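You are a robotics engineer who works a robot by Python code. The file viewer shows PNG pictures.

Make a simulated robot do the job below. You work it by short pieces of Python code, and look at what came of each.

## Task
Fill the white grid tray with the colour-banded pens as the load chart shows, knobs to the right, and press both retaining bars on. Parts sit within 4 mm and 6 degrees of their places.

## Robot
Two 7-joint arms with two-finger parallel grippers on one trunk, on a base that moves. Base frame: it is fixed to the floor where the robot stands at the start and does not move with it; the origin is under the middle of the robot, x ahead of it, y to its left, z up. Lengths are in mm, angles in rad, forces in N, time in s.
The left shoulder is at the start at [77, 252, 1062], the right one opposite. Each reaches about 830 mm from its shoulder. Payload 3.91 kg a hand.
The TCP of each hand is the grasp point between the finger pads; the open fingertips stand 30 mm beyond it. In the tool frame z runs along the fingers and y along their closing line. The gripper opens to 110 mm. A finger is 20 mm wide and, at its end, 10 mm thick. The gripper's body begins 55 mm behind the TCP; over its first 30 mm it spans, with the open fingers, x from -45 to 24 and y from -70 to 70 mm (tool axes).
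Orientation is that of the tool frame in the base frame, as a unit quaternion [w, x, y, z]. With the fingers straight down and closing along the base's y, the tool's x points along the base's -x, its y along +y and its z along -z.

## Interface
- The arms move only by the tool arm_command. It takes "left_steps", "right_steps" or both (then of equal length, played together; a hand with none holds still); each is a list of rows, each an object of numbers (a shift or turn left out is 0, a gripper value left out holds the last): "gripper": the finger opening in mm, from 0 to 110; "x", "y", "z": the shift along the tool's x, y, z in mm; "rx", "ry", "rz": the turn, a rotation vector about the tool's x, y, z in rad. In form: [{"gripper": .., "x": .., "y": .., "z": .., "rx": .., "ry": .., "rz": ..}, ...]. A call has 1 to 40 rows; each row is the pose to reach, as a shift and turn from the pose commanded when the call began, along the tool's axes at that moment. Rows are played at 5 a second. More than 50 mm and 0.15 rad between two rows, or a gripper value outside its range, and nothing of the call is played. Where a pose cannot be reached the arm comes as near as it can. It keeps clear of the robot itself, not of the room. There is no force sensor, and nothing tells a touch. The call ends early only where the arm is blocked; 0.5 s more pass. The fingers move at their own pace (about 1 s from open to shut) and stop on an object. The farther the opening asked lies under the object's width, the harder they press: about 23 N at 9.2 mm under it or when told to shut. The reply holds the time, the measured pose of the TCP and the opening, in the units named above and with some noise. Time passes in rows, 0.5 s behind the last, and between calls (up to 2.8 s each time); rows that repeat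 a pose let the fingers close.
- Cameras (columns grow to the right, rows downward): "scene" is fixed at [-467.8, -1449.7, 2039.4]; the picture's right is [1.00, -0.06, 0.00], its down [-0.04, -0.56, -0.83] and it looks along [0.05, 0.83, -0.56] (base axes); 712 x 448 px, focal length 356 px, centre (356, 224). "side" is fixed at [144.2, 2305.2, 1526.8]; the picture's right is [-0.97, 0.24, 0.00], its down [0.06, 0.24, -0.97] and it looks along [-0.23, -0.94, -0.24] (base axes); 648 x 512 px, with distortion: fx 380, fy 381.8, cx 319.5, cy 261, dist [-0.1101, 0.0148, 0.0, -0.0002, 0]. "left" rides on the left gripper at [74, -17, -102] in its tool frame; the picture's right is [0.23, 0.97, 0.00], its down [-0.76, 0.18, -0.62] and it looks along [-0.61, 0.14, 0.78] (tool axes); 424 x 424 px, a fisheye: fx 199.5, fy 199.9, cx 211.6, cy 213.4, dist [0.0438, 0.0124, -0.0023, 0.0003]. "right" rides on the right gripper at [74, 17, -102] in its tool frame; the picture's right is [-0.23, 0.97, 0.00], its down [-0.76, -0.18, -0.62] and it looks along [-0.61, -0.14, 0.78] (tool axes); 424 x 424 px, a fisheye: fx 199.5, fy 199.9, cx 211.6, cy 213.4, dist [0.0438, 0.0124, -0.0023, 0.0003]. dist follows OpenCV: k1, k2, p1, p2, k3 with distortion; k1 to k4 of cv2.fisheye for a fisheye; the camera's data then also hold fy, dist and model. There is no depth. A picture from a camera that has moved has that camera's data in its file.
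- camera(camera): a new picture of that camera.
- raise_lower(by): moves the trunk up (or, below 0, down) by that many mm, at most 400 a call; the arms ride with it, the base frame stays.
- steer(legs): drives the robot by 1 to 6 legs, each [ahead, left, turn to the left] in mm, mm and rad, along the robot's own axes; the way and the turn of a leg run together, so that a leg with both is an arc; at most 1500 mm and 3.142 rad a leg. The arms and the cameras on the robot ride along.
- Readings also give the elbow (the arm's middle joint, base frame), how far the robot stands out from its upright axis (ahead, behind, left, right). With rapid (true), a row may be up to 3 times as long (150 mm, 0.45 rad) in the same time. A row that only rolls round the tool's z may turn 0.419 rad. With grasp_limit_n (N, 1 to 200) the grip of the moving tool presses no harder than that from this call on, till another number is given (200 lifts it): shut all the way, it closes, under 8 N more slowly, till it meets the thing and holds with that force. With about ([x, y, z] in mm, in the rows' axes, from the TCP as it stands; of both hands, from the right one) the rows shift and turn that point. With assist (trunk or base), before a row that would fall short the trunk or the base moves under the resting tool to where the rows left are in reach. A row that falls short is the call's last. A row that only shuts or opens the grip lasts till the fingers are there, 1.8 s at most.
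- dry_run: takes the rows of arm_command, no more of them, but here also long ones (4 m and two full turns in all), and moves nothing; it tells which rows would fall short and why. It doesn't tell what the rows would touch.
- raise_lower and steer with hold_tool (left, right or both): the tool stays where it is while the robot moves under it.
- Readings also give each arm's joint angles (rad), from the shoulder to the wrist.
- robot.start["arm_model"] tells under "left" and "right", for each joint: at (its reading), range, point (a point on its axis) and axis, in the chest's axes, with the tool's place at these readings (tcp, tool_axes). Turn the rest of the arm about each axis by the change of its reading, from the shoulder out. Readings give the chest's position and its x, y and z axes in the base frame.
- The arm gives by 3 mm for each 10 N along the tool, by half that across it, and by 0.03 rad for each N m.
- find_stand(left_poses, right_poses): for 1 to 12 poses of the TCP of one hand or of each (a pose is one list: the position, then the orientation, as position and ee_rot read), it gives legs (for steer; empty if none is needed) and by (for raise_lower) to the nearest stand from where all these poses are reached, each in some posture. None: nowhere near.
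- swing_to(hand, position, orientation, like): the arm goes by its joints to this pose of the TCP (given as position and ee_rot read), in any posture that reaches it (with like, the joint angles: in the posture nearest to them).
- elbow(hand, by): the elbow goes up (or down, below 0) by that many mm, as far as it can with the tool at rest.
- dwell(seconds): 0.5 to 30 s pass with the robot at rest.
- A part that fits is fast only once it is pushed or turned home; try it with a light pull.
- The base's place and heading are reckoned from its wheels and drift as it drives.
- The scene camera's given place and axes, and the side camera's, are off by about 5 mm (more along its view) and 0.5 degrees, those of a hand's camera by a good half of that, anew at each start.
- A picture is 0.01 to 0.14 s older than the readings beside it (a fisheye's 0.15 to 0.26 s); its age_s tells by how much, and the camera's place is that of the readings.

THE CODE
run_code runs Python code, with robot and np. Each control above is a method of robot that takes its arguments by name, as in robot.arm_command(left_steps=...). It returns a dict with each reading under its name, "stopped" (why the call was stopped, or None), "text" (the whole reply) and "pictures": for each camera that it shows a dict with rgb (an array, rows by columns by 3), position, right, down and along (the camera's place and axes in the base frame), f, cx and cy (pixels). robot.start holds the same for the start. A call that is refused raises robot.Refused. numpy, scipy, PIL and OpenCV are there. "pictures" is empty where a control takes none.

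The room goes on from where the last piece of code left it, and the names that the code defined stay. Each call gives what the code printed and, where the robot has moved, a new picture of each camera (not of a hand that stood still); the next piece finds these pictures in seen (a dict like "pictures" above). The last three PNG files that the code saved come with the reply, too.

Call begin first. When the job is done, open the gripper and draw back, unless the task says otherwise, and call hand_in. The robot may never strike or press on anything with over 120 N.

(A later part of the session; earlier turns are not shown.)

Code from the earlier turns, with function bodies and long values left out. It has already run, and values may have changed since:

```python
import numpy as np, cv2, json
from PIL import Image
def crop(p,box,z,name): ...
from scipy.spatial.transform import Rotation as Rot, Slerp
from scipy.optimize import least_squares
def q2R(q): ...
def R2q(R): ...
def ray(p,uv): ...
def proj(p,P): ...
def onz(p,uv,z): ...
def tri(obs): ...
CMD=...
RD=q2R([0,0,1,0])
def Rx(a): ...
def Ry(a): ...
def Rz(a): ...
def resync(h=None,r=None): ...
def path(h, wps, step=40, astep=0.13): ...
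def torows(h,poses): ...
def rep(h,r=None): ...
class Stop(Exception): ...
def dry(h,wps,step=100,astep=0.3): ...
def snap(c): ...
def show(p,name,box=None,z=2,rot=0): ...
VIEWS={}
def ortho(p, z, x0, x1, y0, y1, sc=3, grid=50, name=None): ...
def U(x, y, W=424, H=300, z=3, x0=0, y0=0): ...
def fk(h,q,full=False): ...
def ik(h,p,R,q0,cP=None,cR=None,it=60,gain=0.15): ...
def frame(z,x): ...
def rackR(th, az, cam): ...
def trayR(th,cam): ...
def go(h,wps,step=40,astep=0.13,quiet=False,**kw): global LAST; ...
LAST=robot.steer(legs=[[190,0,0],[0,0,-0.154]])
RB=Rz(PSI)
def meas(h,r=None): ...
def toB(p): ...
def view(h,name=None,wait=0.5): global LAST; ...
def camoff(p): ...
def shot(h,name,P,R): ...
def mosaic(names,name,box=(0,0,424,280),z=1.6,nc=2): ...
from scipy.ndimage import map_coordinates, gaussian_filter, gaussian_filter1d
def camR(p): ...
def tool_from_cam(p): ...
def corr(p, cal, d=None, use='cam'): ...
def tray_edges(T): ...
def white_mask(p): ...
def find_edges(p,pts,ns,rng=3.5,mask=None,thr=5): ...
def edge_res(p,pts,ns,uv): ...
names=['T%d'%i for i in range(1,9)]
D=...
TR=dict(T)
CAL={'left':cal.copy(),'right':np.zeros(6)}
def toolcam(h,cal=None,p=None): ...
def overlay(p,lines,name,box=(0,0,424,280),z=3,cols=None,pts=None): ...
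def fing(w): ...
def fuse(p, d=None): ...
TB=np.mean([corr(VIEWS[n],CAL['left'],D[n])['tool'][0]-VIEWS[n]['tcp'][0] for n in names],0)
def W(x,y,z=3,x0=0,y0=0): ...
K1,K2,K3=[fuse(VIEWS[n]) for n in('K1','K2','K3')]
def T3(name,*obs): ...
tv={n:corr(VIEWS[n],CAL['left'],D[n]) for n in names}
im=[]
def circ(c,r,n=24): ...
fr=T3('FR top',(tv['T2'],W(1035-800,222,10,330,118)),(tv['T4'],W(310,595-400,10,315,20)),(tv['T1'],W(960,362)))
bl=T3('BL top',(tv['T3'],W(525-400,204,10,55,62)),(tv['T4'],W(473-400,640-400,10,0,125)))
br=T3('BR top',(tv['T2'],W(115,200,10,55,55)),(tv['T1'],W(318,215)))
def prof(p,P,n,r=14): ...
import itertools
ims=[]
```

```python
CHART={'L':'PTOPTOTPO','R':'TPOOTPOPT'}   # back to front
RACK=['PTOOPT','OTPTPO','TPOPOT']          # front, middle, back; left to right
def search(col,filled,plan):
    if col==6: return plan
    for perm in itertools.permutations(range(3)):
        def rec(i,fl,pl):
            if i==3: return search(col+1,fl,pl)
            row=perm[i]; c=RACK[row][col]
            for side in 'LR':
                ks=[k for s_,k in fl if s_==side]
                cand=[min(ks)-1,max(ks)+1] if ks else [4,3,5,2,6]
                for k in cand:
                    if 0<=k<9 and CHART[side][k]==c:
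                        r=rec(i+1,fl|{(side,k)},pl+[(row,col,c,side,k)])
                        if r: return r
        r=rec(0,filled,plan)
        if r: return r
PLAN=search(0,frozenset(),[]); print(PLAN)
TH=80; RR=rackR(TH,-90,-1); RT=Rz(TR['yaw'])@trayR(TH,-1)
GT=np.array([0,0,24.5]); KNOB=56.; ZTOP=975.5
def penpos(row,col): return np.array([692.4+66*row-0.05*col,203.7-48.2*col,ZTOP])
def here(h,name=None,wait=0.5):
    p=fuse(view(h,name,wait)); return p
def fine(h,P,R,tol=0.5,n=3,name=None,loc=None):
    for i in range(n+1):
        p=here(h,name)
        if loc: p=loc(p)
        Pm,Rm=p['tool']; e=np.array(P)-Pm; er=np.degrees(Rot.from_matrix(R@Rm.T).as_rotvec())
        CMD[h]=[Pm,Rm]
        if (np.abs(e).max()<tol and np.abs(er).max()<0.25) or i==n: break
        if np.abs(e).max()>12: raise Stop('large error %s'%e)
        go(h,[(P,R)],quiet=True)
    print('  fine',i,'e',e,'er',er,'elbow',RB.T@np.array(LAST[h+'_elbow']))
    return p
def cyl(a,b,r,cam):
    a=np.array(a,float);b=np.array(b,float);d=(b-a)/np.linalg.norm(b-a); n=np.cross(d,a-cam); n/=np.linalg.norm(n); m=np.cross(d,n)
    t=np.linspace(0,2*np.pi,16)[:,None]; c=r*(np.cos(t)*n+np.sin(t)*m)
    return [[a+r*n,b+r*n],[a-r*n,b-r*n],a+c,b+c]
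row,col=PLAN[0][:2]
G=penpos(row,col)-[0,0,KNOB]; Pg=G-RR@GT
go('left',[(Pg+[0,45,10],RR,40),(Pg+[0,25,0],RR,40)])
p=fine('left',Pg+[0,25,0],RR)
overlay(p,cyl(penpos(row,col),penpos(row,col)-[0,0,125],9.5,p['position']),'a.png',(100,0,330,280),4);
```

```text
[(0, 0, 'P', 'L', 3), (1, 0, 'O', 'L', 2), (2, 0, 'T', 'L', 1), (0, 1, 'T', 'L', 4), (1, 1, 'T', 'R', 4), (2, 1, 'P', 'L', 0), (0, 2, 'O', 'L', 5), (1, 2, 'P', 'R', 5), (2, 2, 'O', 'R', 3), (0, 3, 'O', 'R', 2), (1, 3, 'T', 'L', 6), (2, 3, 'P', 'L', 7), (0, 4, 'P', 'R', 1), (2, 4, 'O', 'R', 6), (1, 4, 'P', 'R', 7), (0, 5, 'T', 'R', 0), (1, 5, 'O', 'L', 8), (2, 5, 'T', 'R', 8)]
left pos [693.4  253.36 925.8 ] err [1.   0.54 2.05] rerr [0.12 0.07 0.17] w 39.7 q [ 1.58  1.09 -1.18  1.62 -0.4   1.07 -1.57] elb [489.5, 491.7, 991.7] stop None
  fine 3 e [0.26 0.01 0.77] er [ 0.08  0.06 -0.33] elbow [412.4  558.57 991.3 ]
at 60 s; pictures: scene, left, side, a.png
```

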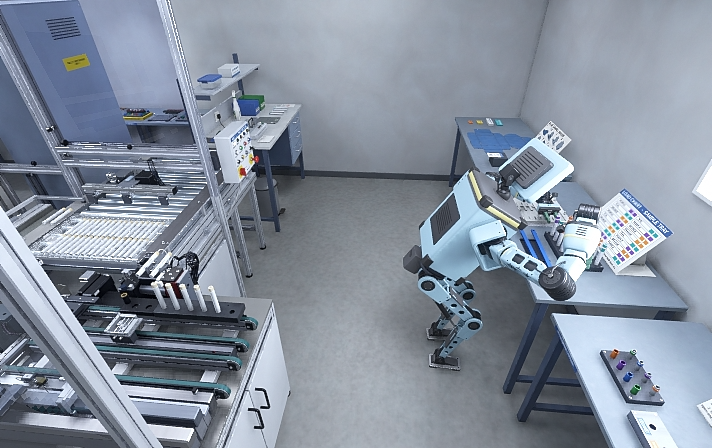

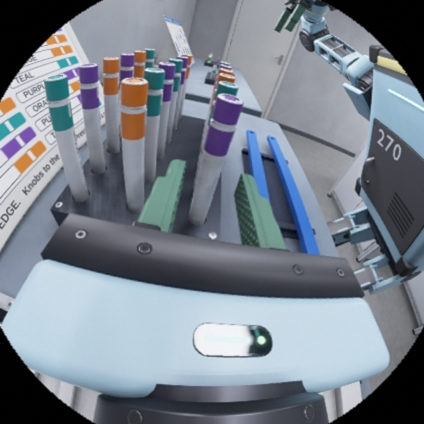

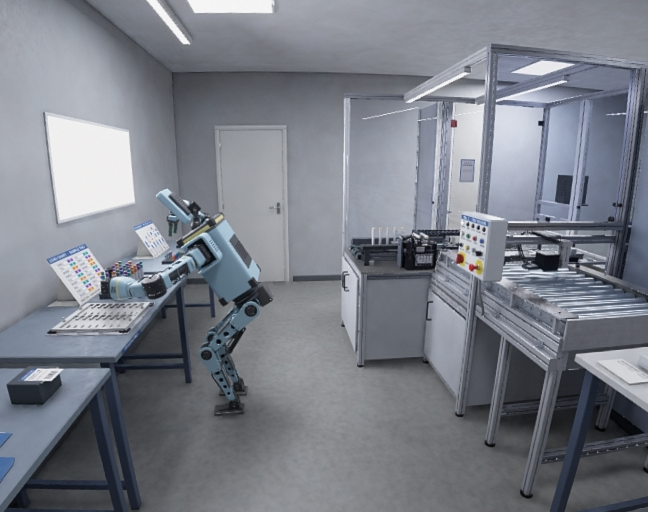

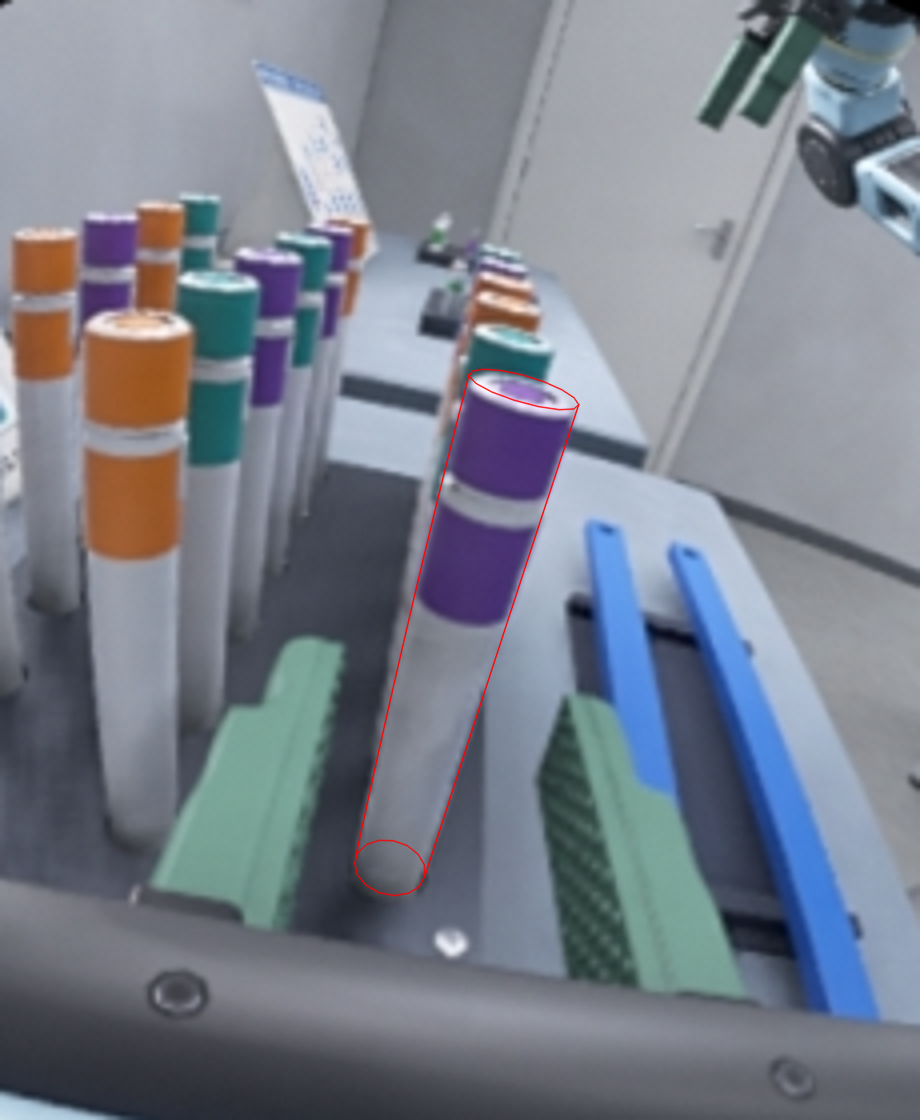

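```python
def fine(h,P,R,tol=0.5,n=3,name=None,loc=None,verbose=False,rtol=0.3):
    for i in range(n+1):
        p=here(h,name)
        if loc: p=loc(p)
        Pm,Rm=p['tool']; e=np.array(P)-Pm; er=np.degrees(Rot.from_matrix(R@Rm.T).as_rotvec())
        if verbose: print('   ',e,er,'camoff',camoff(p))
        CMD[h]=[Pm,Rm]
        if (np.abs(e).max()<tol and np.abs(er).max()<rtol) or i==n: break
        if np.abs(e).max()>12: raise Stop('large error %s'%e)
        go(h,[(P,R)],quiet=True)
    print('  fine',i,'e',e,'er',er,'elbow',(RB.T@np.array(LAST[h+'_elbow'])).round())
    return p
go('left',[(Pg,RR)],step=15,quiet=True)
p=fine('left',Pg,RR,verbose=True,name='G0')
a=overlay(p,cyl(penpos(row,col),penpos(row,col)-[0,0,125],9.5,p['position']),None,(130,20,310,260),4)
go('left',[(None,None,0)])
p=here('left','G1'); print(p['w'],p['tool'][0]-Pg)
b=overlay(p,cyl(penpos(row,col),penpos(row,col)-[0,0,125],9.5,p['position']),None,(130,20,310,260),4)
Image.fromarray(np.hstack([a,b])).save('a.png')
```

```text
[-0.25  1.28 -1.45] [-0.41  0.02  0.14] camoff [  70.81  -16.58 -103.54]
    [0.6  0.7  0.76] [ 0.12 -0.03  0.12] camoff [  69.98  -16.94 -103.32]
    [ 0.38 -0.01 -0.15] [ 0.08 -0.04 -0.41] camoff [  70.36  -16.67 -104.17]
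    [-0.05  0.08 -0.32] [ 0.06 -0.09  0.04] camoff [  70.63  -16.86 -104.12]
  fine 3 e [-0.05  0.08 -0.32] er [ 0.06 -0.09  0.04] elbow [419. 556. 990.]
left pos [692.7  227.15 924.5 ] err [ 0.25 -0.6   0.42] rerr [-0.22 -0.08 -0.08] w 17.5 q [ 1.61  1.06 -1.22  1.66 -0.41  1.   -1.56] elb [498.7, 485.3, 990.0] stop None
17.5 [1.05 0.46 0.6 ]
at 66 s; pictures: scene, left, side, a.png
```

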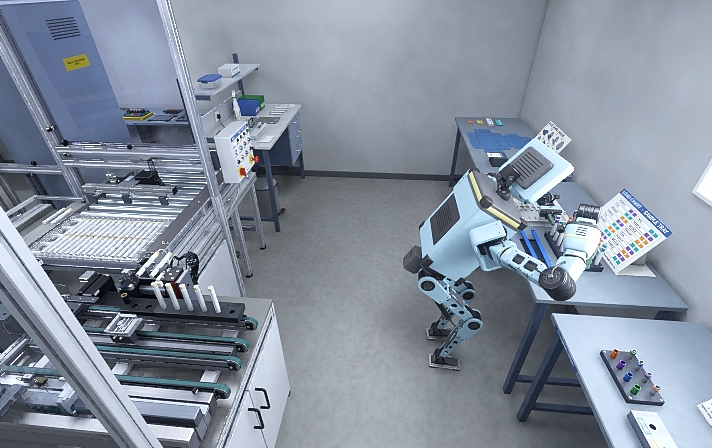

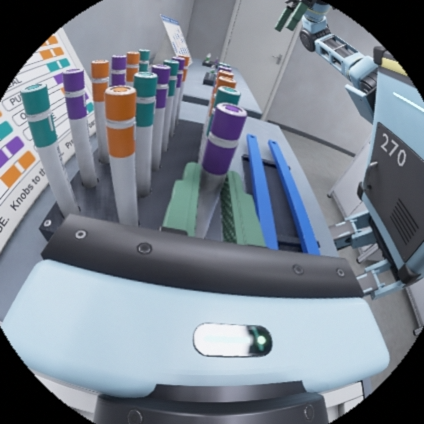

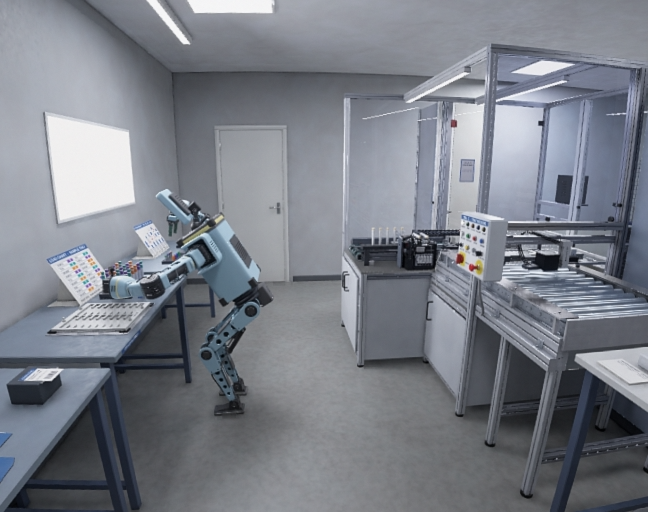

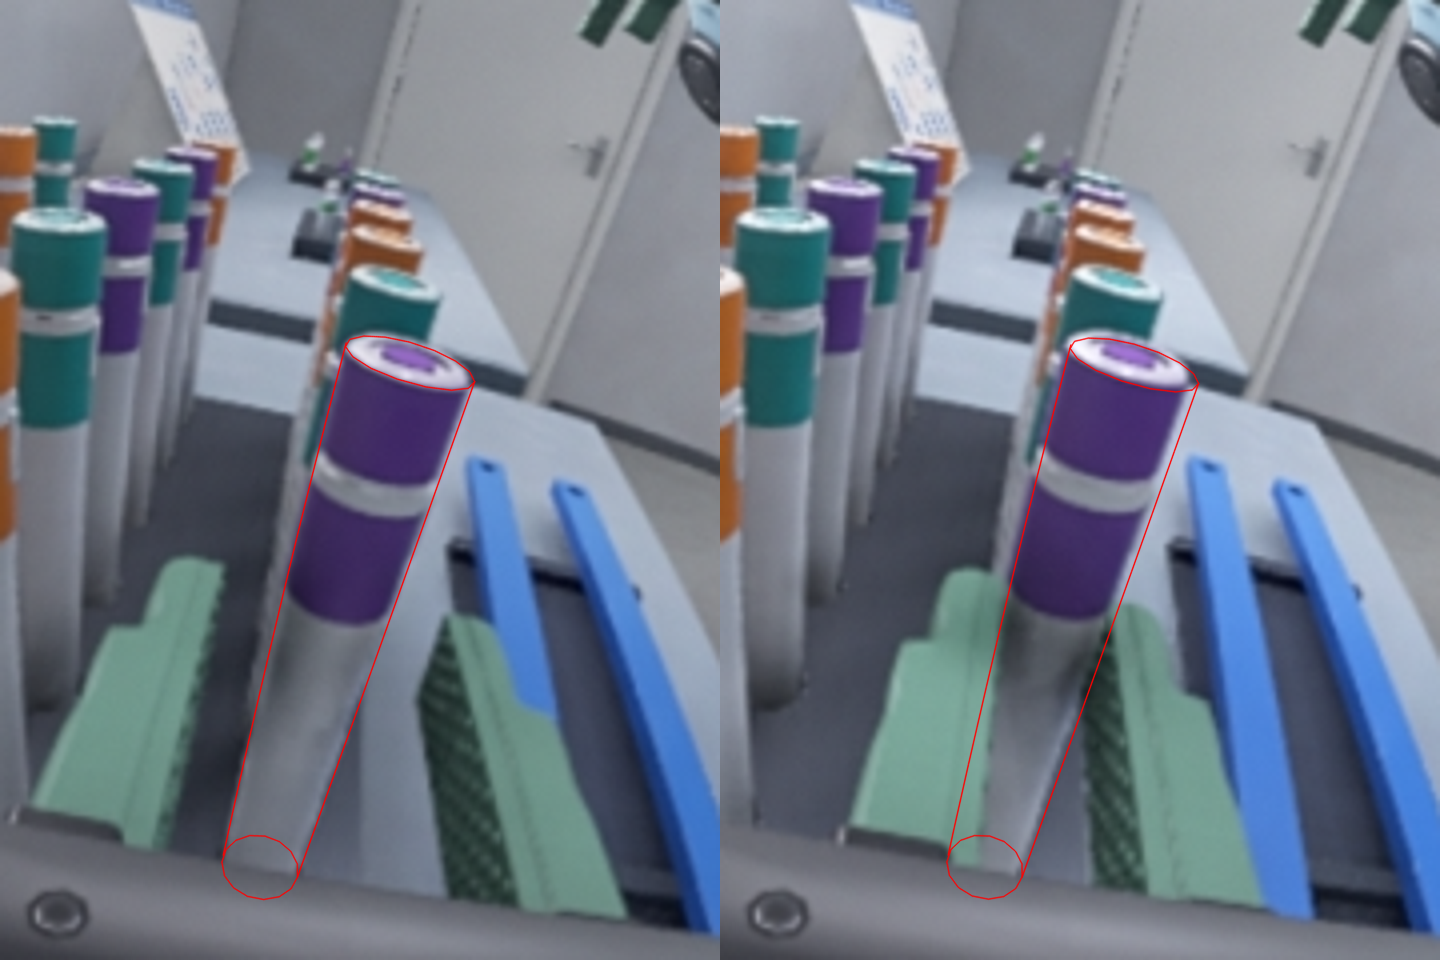

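```python
DT=RR.T@np.array([0,0,-1.])   # pen direction knob->tip in the tool
def inhand(p,L=150,G=GT,d=DT,knob=KNOB):
    P,R=p['tool']; a=P+R@(G-knob*d); return a,a+R@d*L
CMD['left']=list(p['tool'])
go('left',[(Pg+[0,0,50],RR)],step=12,quiet=True)
p=here('left','G2'); print(p['w'])
a=overlay(p,cyl(*inhand(p),9.5,p['position']),None,(130,20,310,260),4)
go('left',[(Pg+[0,110,70],RR)],quiet=True)
p=here('left','G3'); print(p['w'])
b=overlay(p,cyl(*inhand(p),9.5,p['position']),None,(130,20,310,260),4)
Image.fromarray(np.hstack([a,b])).save('a.png')
print(CMD['right'])
Rv=frame([0.45,0.8,-0.35],[0,0,1])
dry('right',[([500,-200,1120],frame([0.3,0.5,-0.8],[-0.5,0.6,0.3])),([540,60,1010],Rv)])
Rv2=frame([0.45,0.75,-0.3],[0,0,-1])
dry('right',[([520,-100,1130],frame([0.4,0.5,-0.7],[0,0,-1])),([540,130,1030],Rv2)])
```

```text
17.5
17.5
[array([ 551.61, -306.01, 1119.9 ]), array([[-0.99, -0.  ,  0.17],
       [-0.  ,  1.  , -0.  ],
       [-0.17, -0.  , -0.99]])]
right hand would fall short: row 6, 7, 8, 9 (row 6: joint 4 at its end (1 is at the shoulder); short by 30.0 mm and 0.122 rad; the last pose is in reach with the trunk moved by 100.0 mm; with assist the robot looks for a place from which the rows are in reach)
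right hand would fall short: row 5, 6, 7 (row 5: joint 4 at its end (1 is at the shoulder); short by 20.0 mm and 0.052 rad; another posture of the arm reaches the last pose; with assist the robot looks for a place from which the rows are in reach)
at 69 s; pictures: scene, left, side, a.png
```

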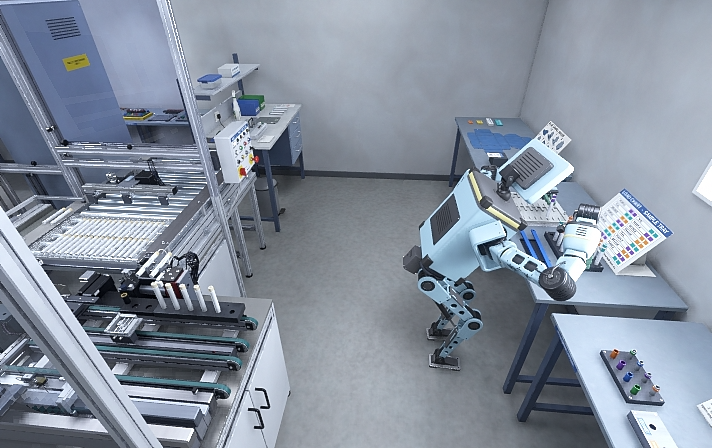

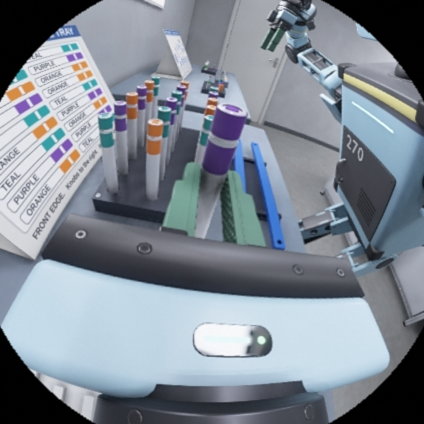

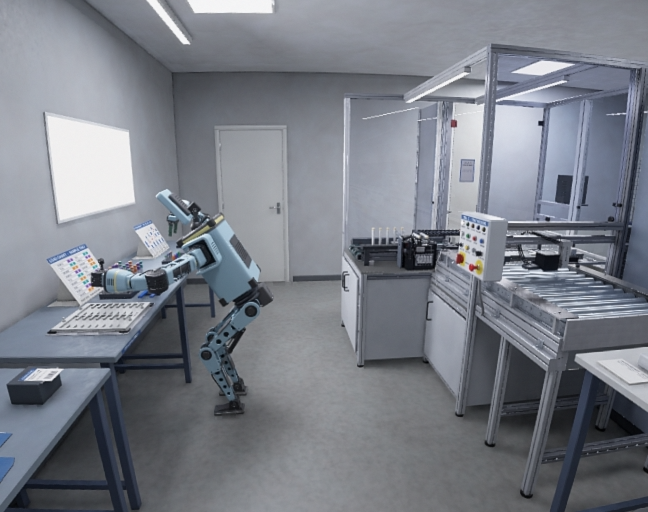

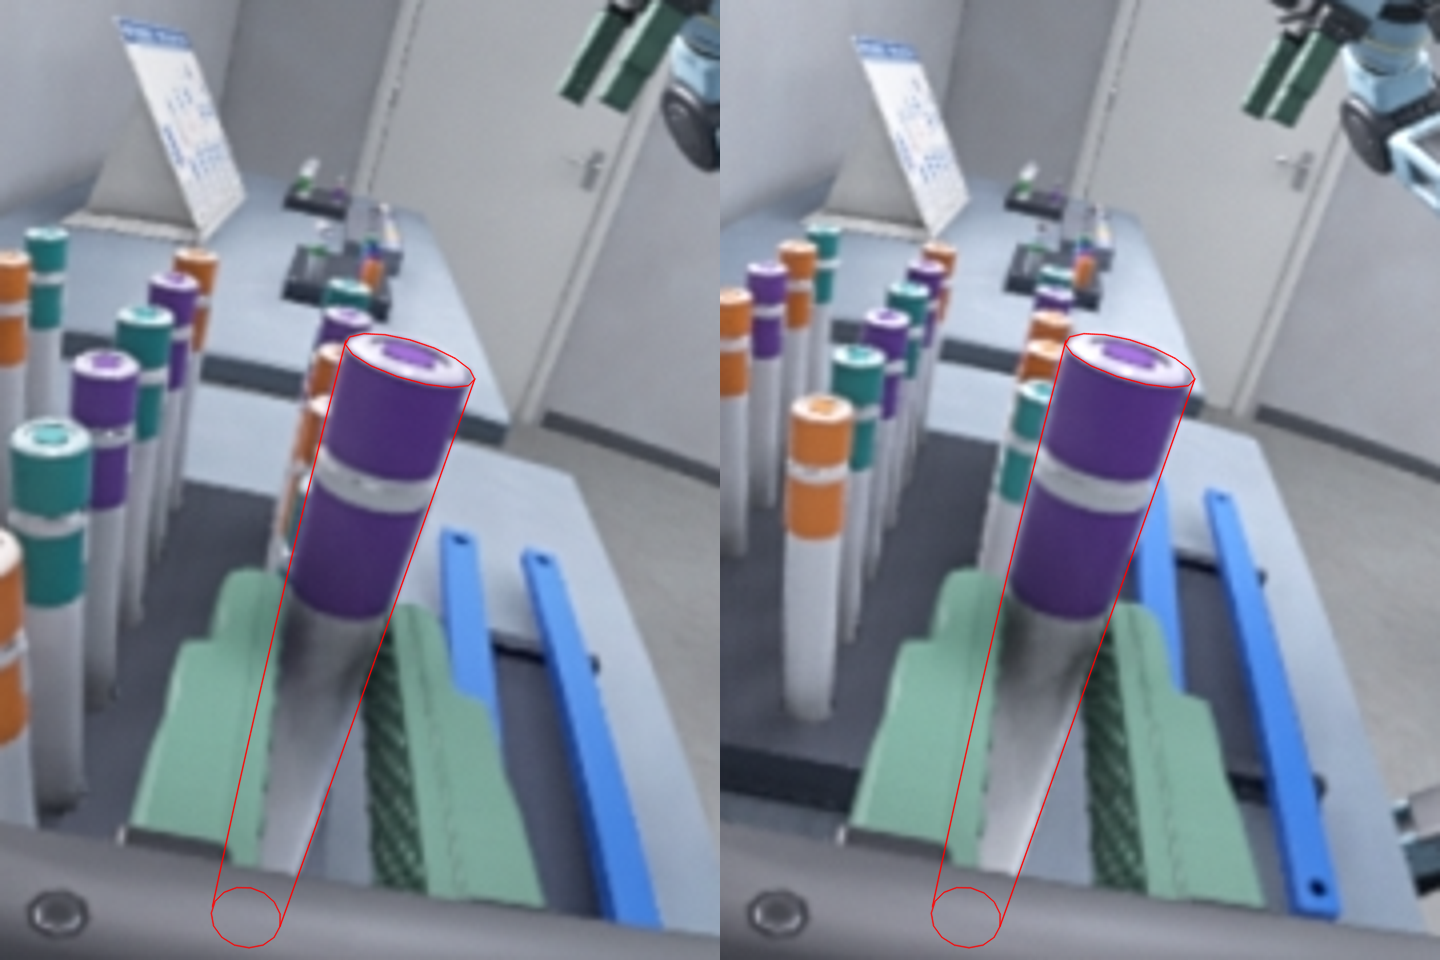

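```python
resync('right')
Rv=frame([0.3,0.85,-0.4],[-1,0,0])
w=[([590,-150,1140],frame([0.25,0.4,-0.85],[-1,0,0])),([590,110,1070],Rv)]
r=dry('right',w)
if 'every row' in r['text']:
    go('right',w)
    pl=here('left'); pr=here('right','Rpen')
    overlay(pr,cyl(*inhand(pl),9.5,pr['position'])[2:],'a.png',(0,0,424,280),3);
```

```text
every row is in reach
right pos [ 588.84  109.78 1070.6 ] err [-1.16 -0.22  0.6 ] rerr [-0.04 -0.15  0.08] w 109.9 q [ 2.17  0.49 -1.36  2.22 -2.1   0.77 -0.93] elb [496.5, -437.4, 1096.1] stop None
at 73 s; pictures: scene, right, side, a.png
```

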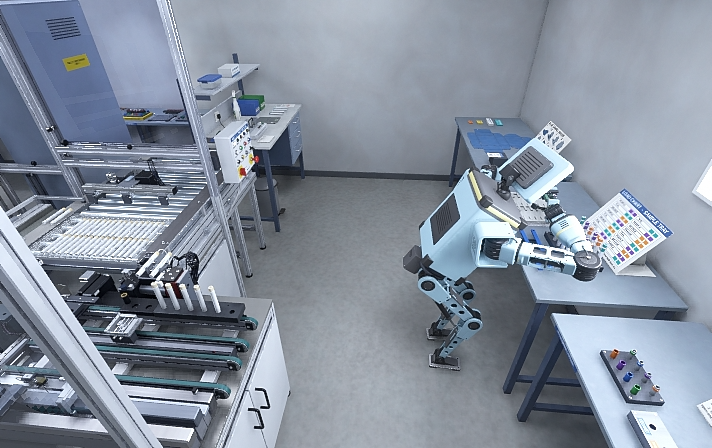

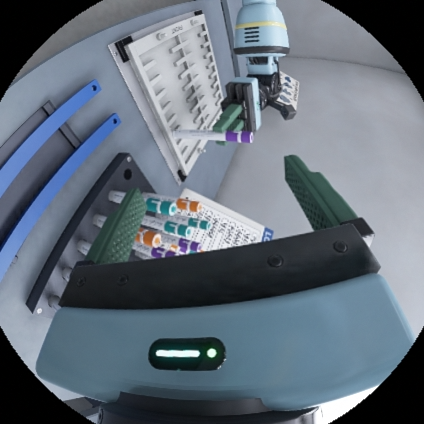

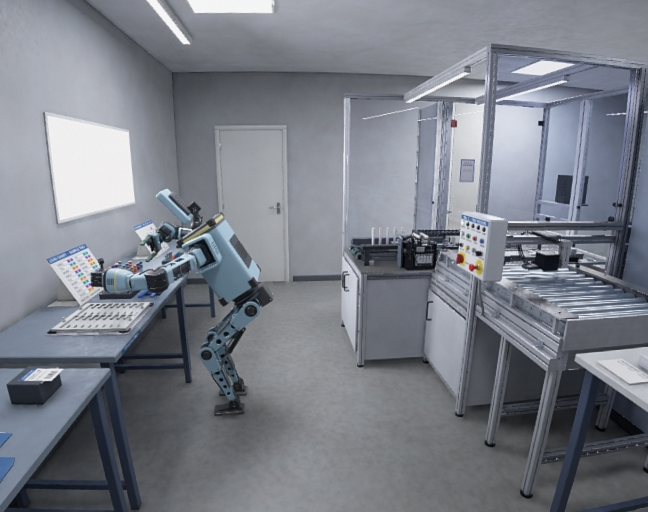

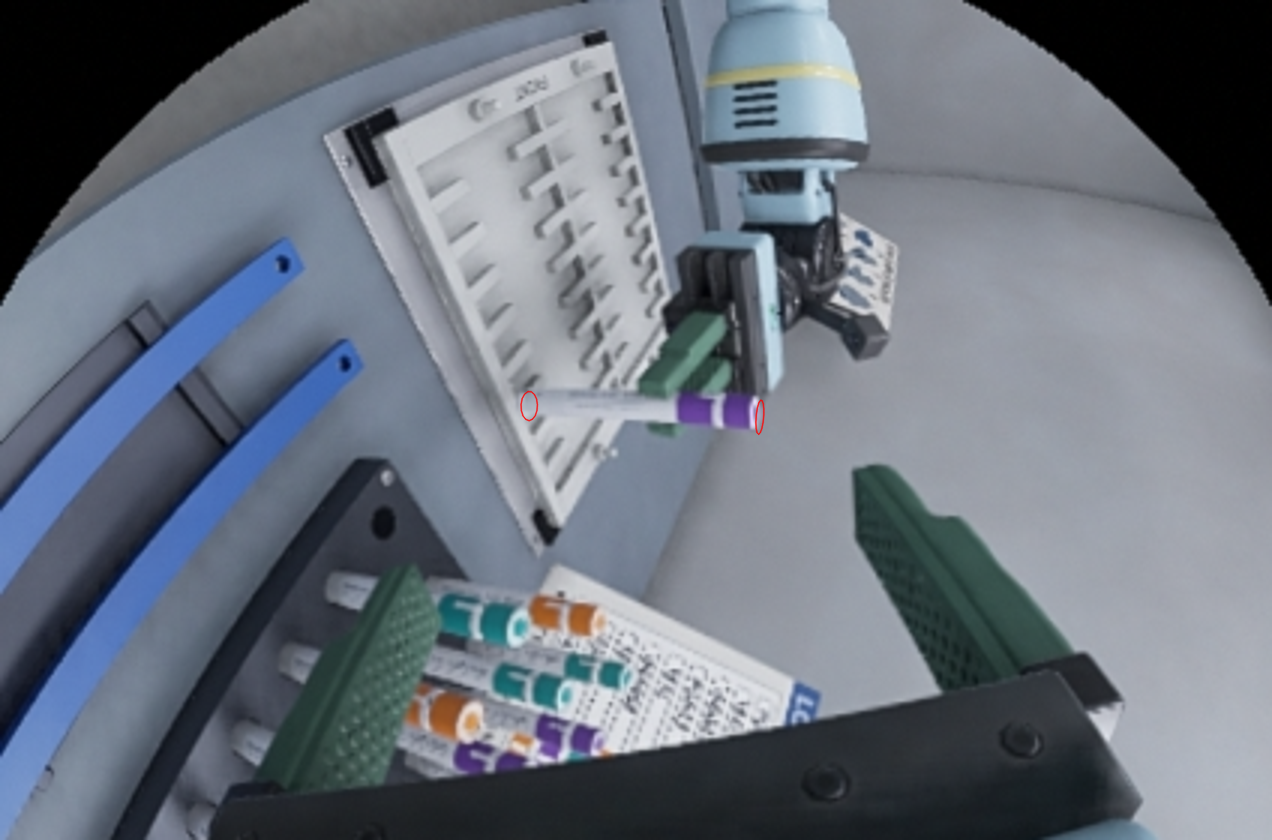

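```python
go('left',[([660,290,1140],RR)])
pl=here('left'); pr=here('right','Rpen2')
a,b=inhand(pl); uv=proj(pr,[a,b]); print(uv)
c=uv.mean(0).astype(int); box=(c[0]-80,c[1]-40,c[0]+80,c[1]+40)
i1=overlay(pr,cyl(a,b,9.5,pr['position'])[2:],None,box,8); i2=overlay(pr,[],None,box,8)
Image.fromarray(np.vstack([i1,i2])).save('a.png')
```

```text
left pos [ 657.71  285.89 1138.1 ] err [-2.29 -4.11 -1.9 ] rerr [ 0.01  0.09 -0.17] w 17.5 q [ 1.94  1.22 -1.05  1.72 -0.37  1.19 -1.1 ] elb [475.3, 512.9, 1062.0] stop None
[[351.92 157.6 ]
 [240.38 141.37]]
at 75 s; pictures: scene, left, side, a.png
```

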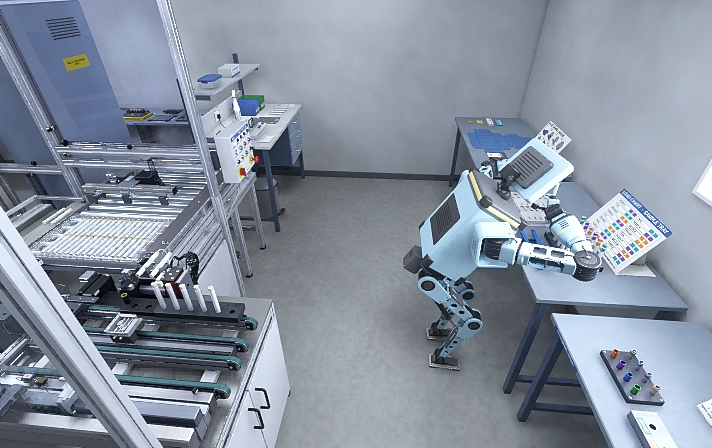

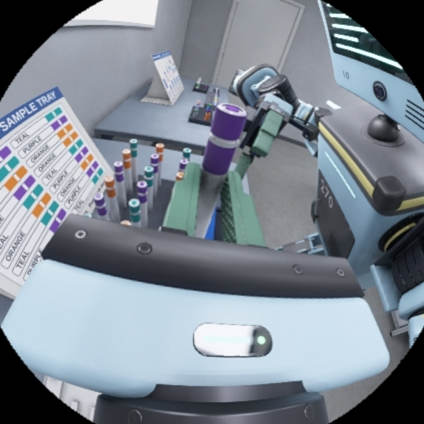

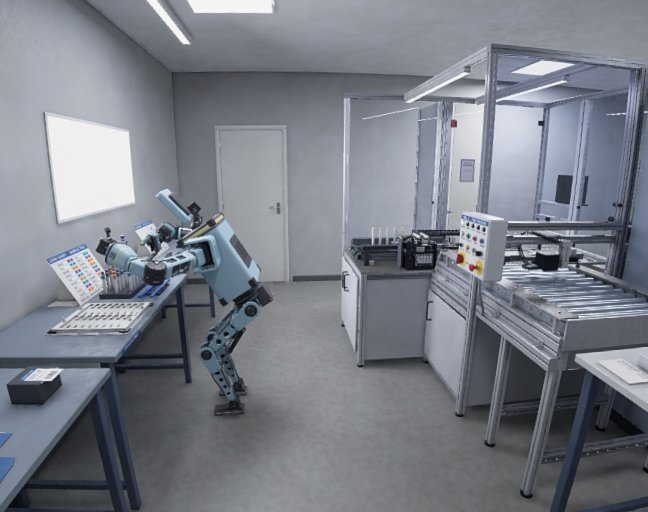

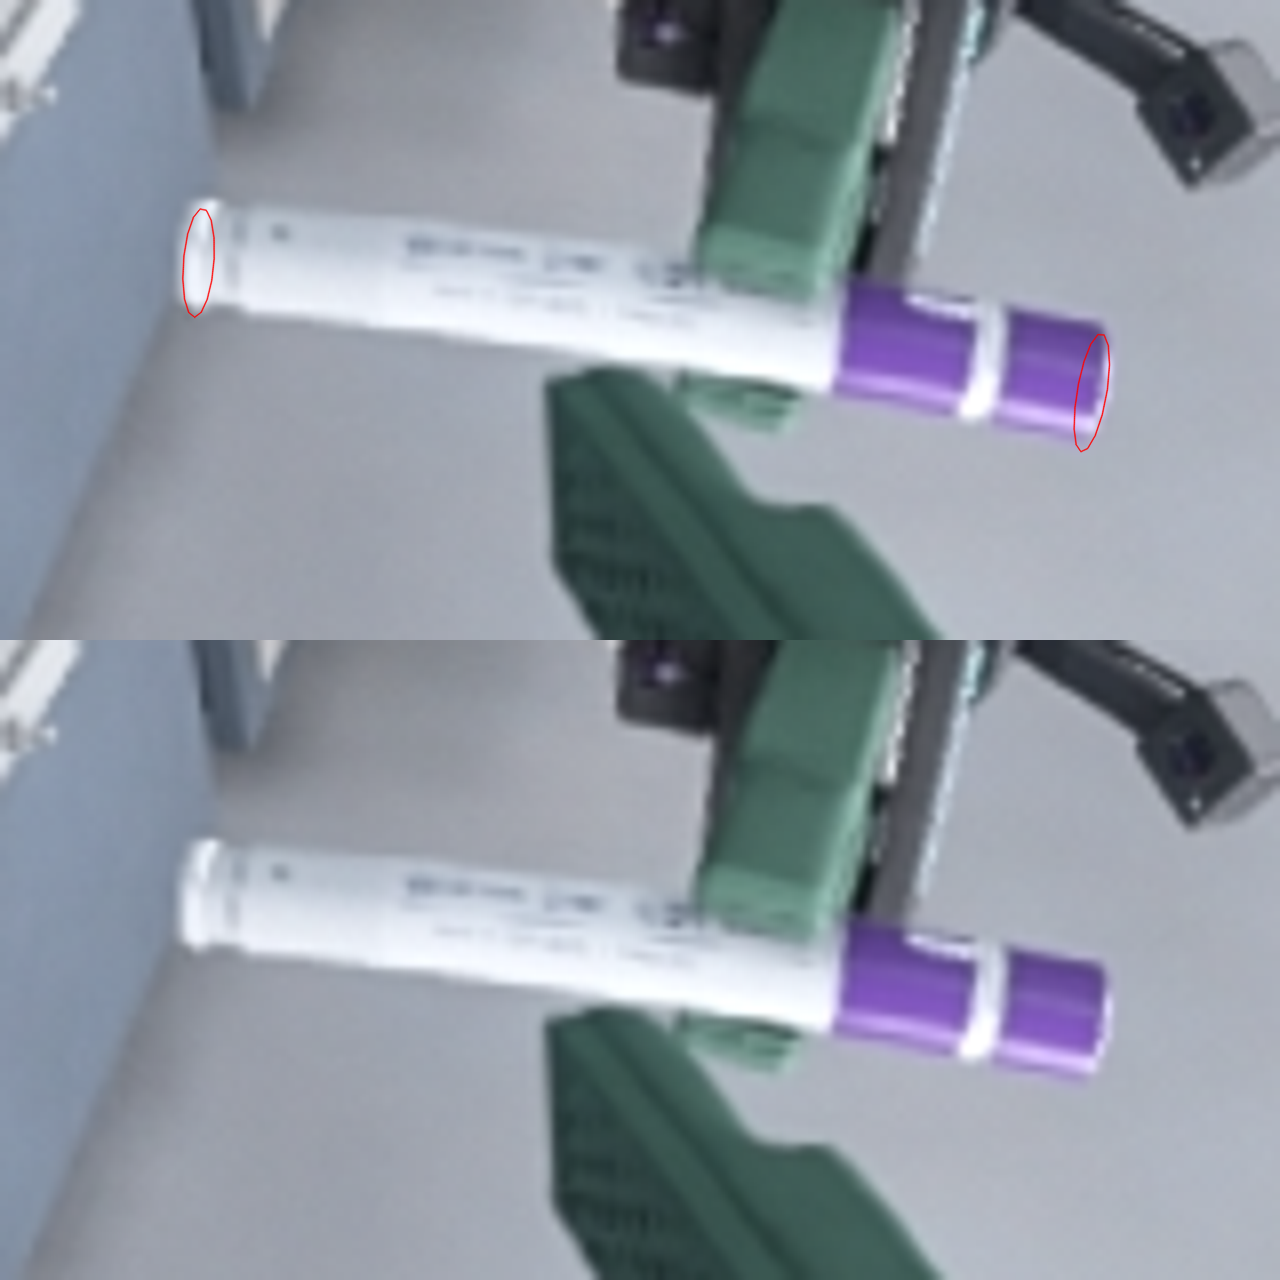

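```python
go('right',[([590,-150,1140],frame([0.25,0.4,-0.85],[-1,0,0])),([540,-310,1120],Ry(-10)@RD)])
ZAX=839.3
def slot(side,k):
    c=Rz(TR['yaw'])@np.array([(4-k)*TR['pitch'],(1 if side=='L' else -1)*(TR['rib']+TR['W'])/2,0]); return np.array([TR['u']+c[0],TR['v']+c[1],ZAX])
def traylines(T=None):
    T=T or TR; L=[]
    for k in range(8):
        uc=(k-3.5)*T['pitch'];w=T['wd']/2
        for v0,v1 in ((-T['a'],T['a']),(T['b'],T['W']),(-T['b'],-T['W'])):
            L.append([[uc-w,v0,0],[uc+w,v0,0],[uc+w,v1,0],[uc-w,v1,0],[uc-w,v0,0]])
    for sv in (1,-1): L.append([[-T['L'],sv*T['rib'],0],[T['L'],sv*T['rib'],0],[T['L'],sv*T['W'],0],[-T['L'],sv*T['W'],0],[-T['L'],sv*T['rib'],0]])
    return [np.array(l)@Rz(T['yaw']).T+[T['u'],T['v'],T['z']] for l in L]
def penmask(p,pens,r=12):
    m=np.zeros((424,424),np.uint8)
    for a,b in pens:
        pts=np.concatenate([np.linspace(l[0],l[-1],8) if len(l)==2 else l for l in cyl(a,b,r,p['position'])])
        cv2.fillConvexPoly(m,cv2.convexHull(proj(p,pts).astype(np.int32)),1)
    return m>0
PLACED=[]
def trayloc(p,held=True,verbose=True):
    pens=[(slot(*s_)-[0,75,0],slot(*s_)+[0,75,0]) for s_ in PLACED]+([inhand(p)] if held else [])
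    mask=white_mask(p)&~penmask(p,pens,11)
    pts,ns=tray_edges(TR); d=np.zeros(3)
    def sh(d):
        q=dict(p); q['position']=p['position']+d; q['tool']=(p['tool'][0]+d,p['tool'][1]); return q
    for it in range(2):
        idx,uv,_=find_edges(sh(d),pts,ns,rng=2.2,mask=mask,thr=8)
        if len(idx)<12: print('   few edges',len(idx)); return p
        r=least_squares(lambda x:np.r_[edge_res(sh(x),pts[idx],ns[idx],uv)/0.5,x/0.8],d,loss='soft_l1'); d=r.x
    if verbose: print('   trayloc',d,len(idx),round(float(np.median(np.abs(r.fun))*.5),2))
    return sh(d)
side,k=PLAN[0][3:]
Gs=slot(side,k)+[0,-(75-KNOB),0]; Ps=Gs-RT@GT; print(Ps)
go('left',[([690,420,1060],trayR(125,-1)),(Ps+[0,0,90],RT),(Ps+[0,0,25],RT)])
p=fine('left',Ps+[0,0,25],RT,loc=trayloc,verbose=True)
overlay(p,traylines()+cyl(*inhand(p),9.5,p['position']),'a.png',(40,0,380,260),4);
```

```text
right pos [ 538.12 -307.8  1118.  ] err [-1.88  2.2  -2.  ] rerr [ 0.22 -0.23 -0.05] w 109.9 q [ 2.61  1.24 -1.28  2.16 -1.13  1.98 -2.11] elb [277.7, -581.0, 1143.4] stop None
[723.09 580.61 863.43]
left pos [722.21 577.79 886.8 ] err [-0.88 -2.83 -1.63] rerr [ 0.08  0.14 -0.06] w 17.5 q [ 2.03  1.14 -1.44  1.32 -1.79  1.64 -1.41] elb [499.2, 498.1, 1066.3] stop None
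   trayloc [ 0.5   0.21 -1.03] 173 0.28
    [0.02 1.46 0.72] [-0.13 -0.16 -0.06] camoff [  68.93  -17.03 -102.55]
   trayloc [-0.73  0.39 -0.18] 171 0.26
    [-0.69 -0.68  0.57] [-0.08 -0.13 -0.03] camoff [  68.18  -16.76 -102.54]
   trayloc [ 0.56 -0.66 -0.55] 183 0.25
    [ 0.43 -0.54 -0.37] [-0.15  0.39  0.09] camoff [  69.52  -16.34 -102.8 ]
   trayloc [ 1.77  0.18 -1.18] 168 0.23
    [ 0.61 -0.51 -1.46] [ 0.43 -0.01 -0.01] camoff [  69.29  -18.11 -101.92]
  fine 3 e [ 0.61 -0.51 -1.46] er [ 0.43 -0.01 -0.01] elbow [ 411.  565. 1064.]
at 85 s; pictures: scene, right, left, side, a.png
```

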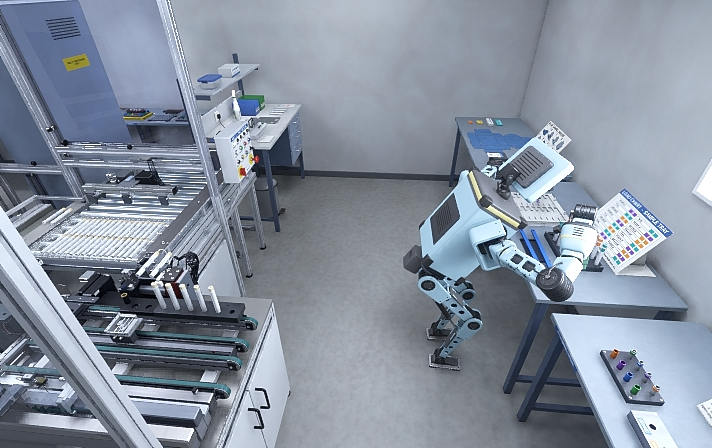

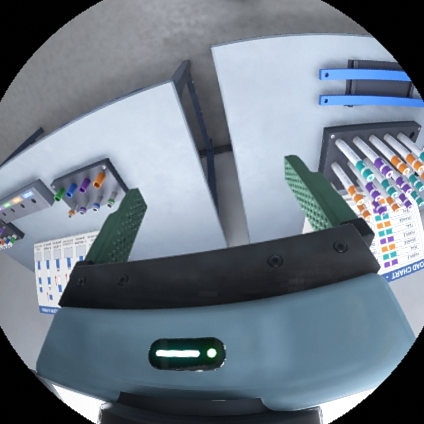

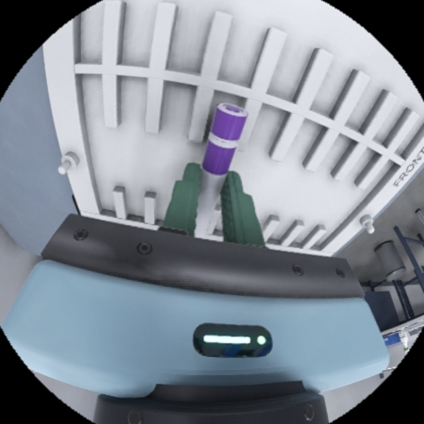

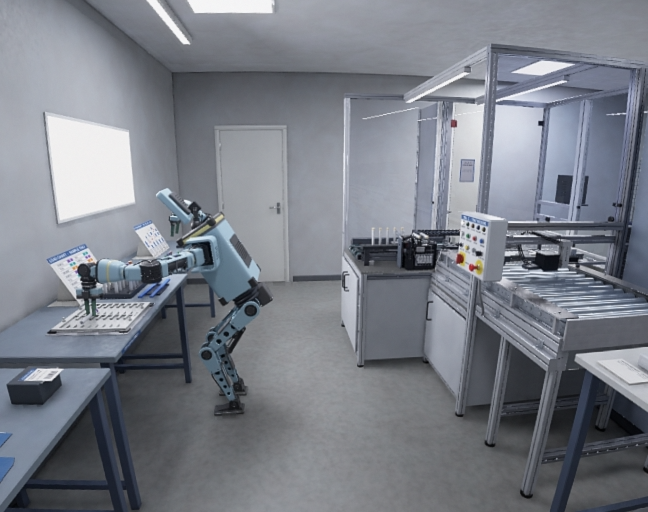

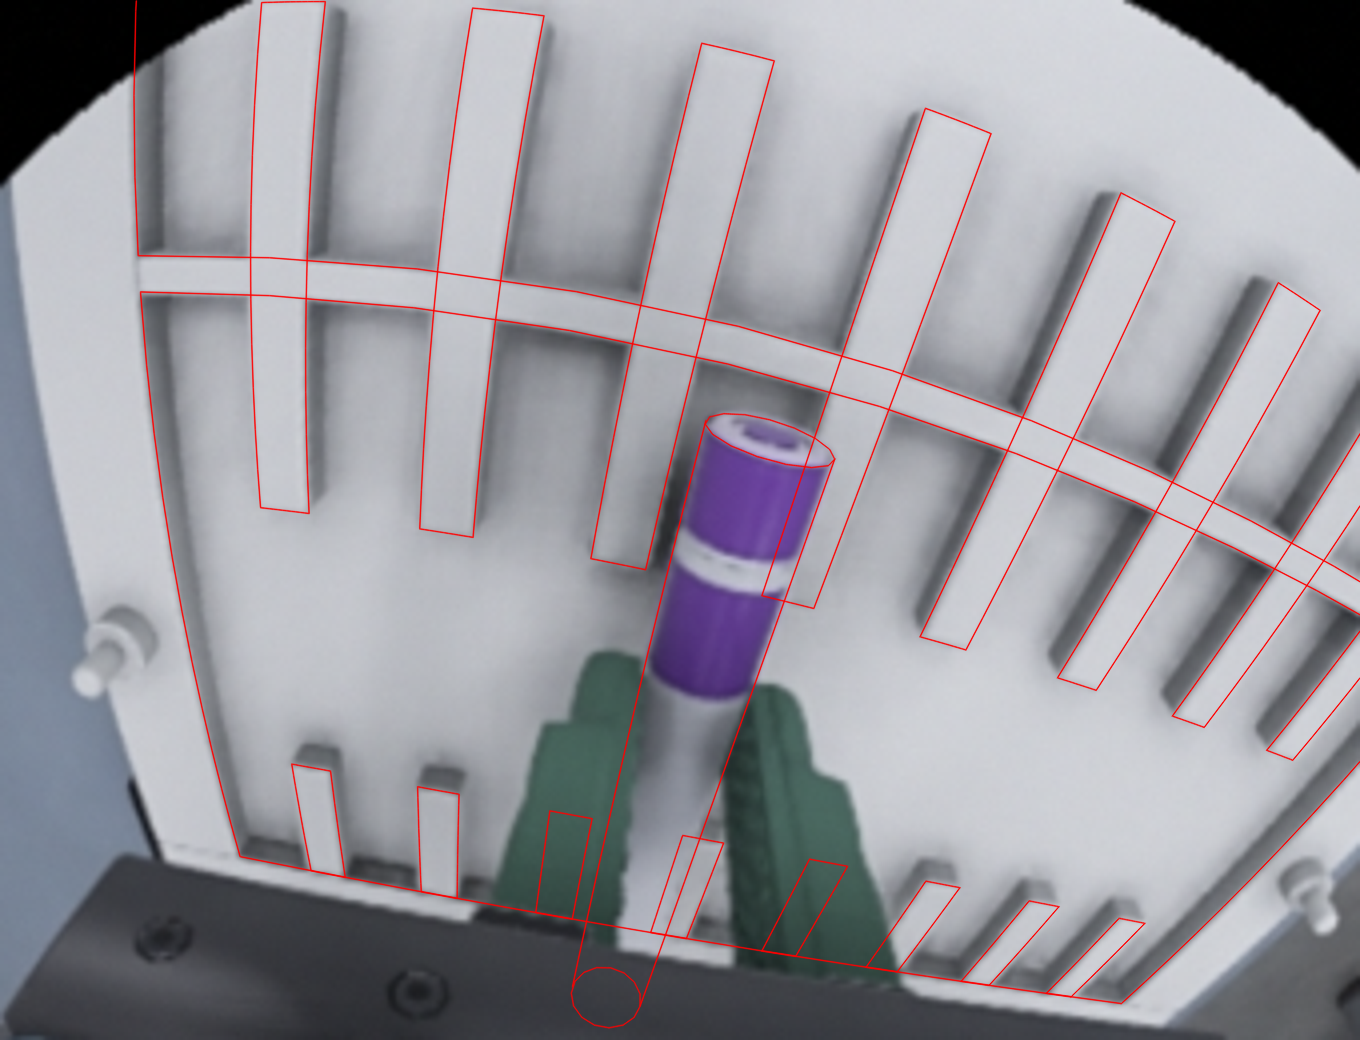

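```python
def st(tag):
    p=trayloc(here('left'),verbose=False); print(tag,p['tool'][0]-Ps,np.degrees(Rot.from_matrix(p['tool'][1]@RT.T).as_rotvec()),'tcp',p['tcp'][0]+TB-Ps,'chest',LAST['chest position']); return p
st('dwell');st('dwell')
for i in range(3):
    go('left',[(None,None)],quiet=True); st('zero')
for i in range(2):
    go('left',[(CMD['left'][0]+[0,0,-5],None)],quiet=True); st('down5')
for i in range(2):
    go('left',[(CMD['left'][0]+[0.5,0,0],None)],quiet=True); st('u+.5')
```

```text
dwell [-0.55 -0.08 26.3 ] [-0.44  0.02  0.01] tcp [-1.94  0.89 27.57] chest [233.7, -9.0, 1087.1]
dwell [-0.57 -0.07 26.3 ] [-0.44  0.01  0.01] tcp [-1.94  0.89 27.57] chest [233.6, -9.0, 1087.1]
zero [-0.57 -0.03 26.31] [-0.44  0.01  0.02] tcp [-1.96  0.98 27.57] chest [233.6, -9.0, 1087.1]
zero [-0.57 -0.01 26.31] [-0.44  0.01  0.02] tcp [-1.96  0.98 27.57] chest [233.6, -9.0, 1087.1]
zero [-0.57 -0.03 26.32] [-0.44  0.01  0.02] tcp [-1.96  0.98 27.57] chest [233.6, -9.0, 1087.1]
down5 [-0.29 -0.01 20.7 ] [-0.41  0.06 -0.01] tcp [-0.57 -0.12 21.67] chest [233.6, -9.0, 1087.1]
down5 [-0.34  0.9  15.47] [-0.36  0.12 -0.07] tcp [ 0.13  1.21 16.27] chest [233.7, -9.0, 1087.1]
u+.5 [ 0.61  0.14 15.58] [-0.39  0.02  0.02] tcp [-0.61 -0.53 15.47] chest [233.7, -9.0, 1087.1]
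u+.5 [ 0.66  0.08 14.42] [-0.4   0.07  0.03] tcp [ 0.79 -0.41 15.17] chest [233.7, -9.0, 1087.1]
at 93 s; pictures: scene, left, side
```

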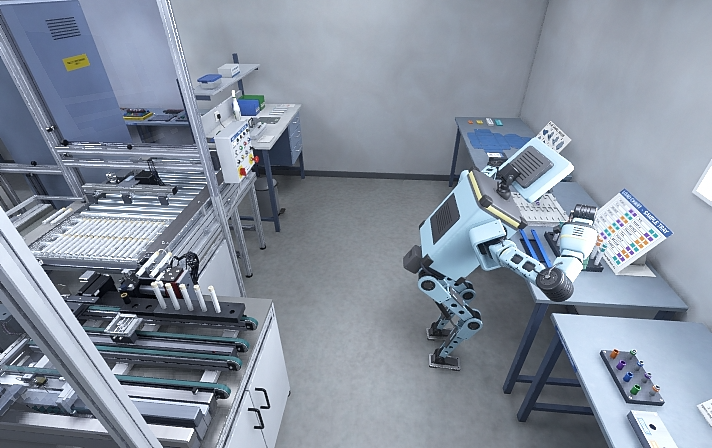

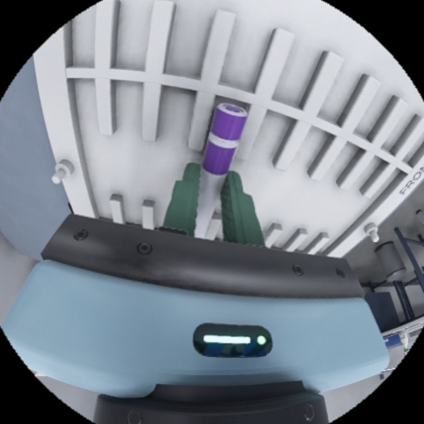

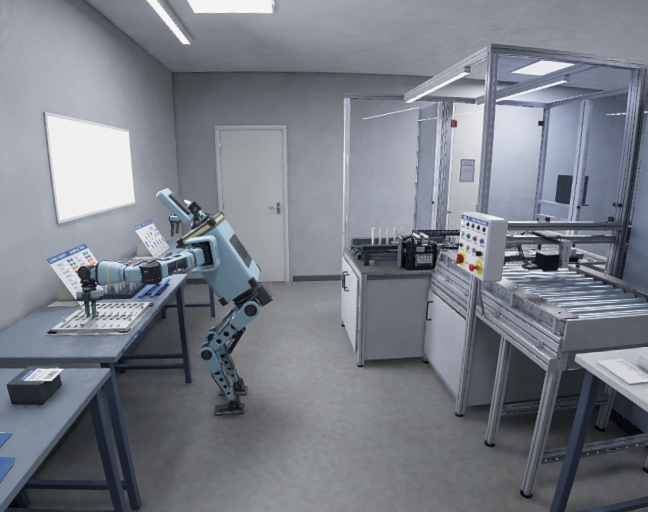

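```python
p=trayloc(here('left')); CMD['left']=list(p['tool']); Rk=CMD['left'][1]
go('left',[(Ps+[0,0,5],Rk)],step=5,quiet=True); p=st('5'); CMD['left']=list(p['tool'])
go('left',[(Ps+[0,0,0.8],CMD['left'][1])],step=3,quiet=True); p=st('0.8'); CMD['left']=list(p['tool'])
a=overlay(p,cyl(*inhand(p),9.5,p['position']),None,(130,60,310,260),4)
go('left',[(None,None,25)],quiet=True); p=st('open')
b=overlay(p,cyl(slot(side,k)-[0,75,0],slot(side,k)+[0,75,0],9.5,p['position']),None,(130,60,310,260),4)
Image.fromarray(np.hstack([a,b])).save('a.png')
go('left',[(Ps+[0,0,20],None),(Ps+[0,50,90],None,40)],step=20,quiet=True)
PLACED.append((side,k))
p=trayloc(here('left'),held=False)
overlay(p,cyl(slot(side,k)-[0,75,0],slot(side,k)+[0,75,0],9.5,p['position']),'b.png',(100,30,330,220),5);
```

```text
trayloc [ 0.06  0.36 -1.  ] 158 0.27
5 [-0.29 -0.42  4.77] [-0.42  0.04  0.  ] tcp [-0.45  0.41  4.57] chest [233.7, -9.0, 1087.1]
0.8 [-0.49  0.69  1.09] [-0.4   0.13  0.05] tcp [-0.98  0.53  1.77] chest [233.6, -9.1, 1087.1]
open [-0.51  0.77  1.11] [-0.4   0.13  0.05] tcp [-0.98  0.53  1.77] chest [233.6, -9.0, 1087.1]
   trayloc [ 1.07  1.08 -0.41] 186 0.19
at 99 s; pictures: scene, left, side, a.png, b.png
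```

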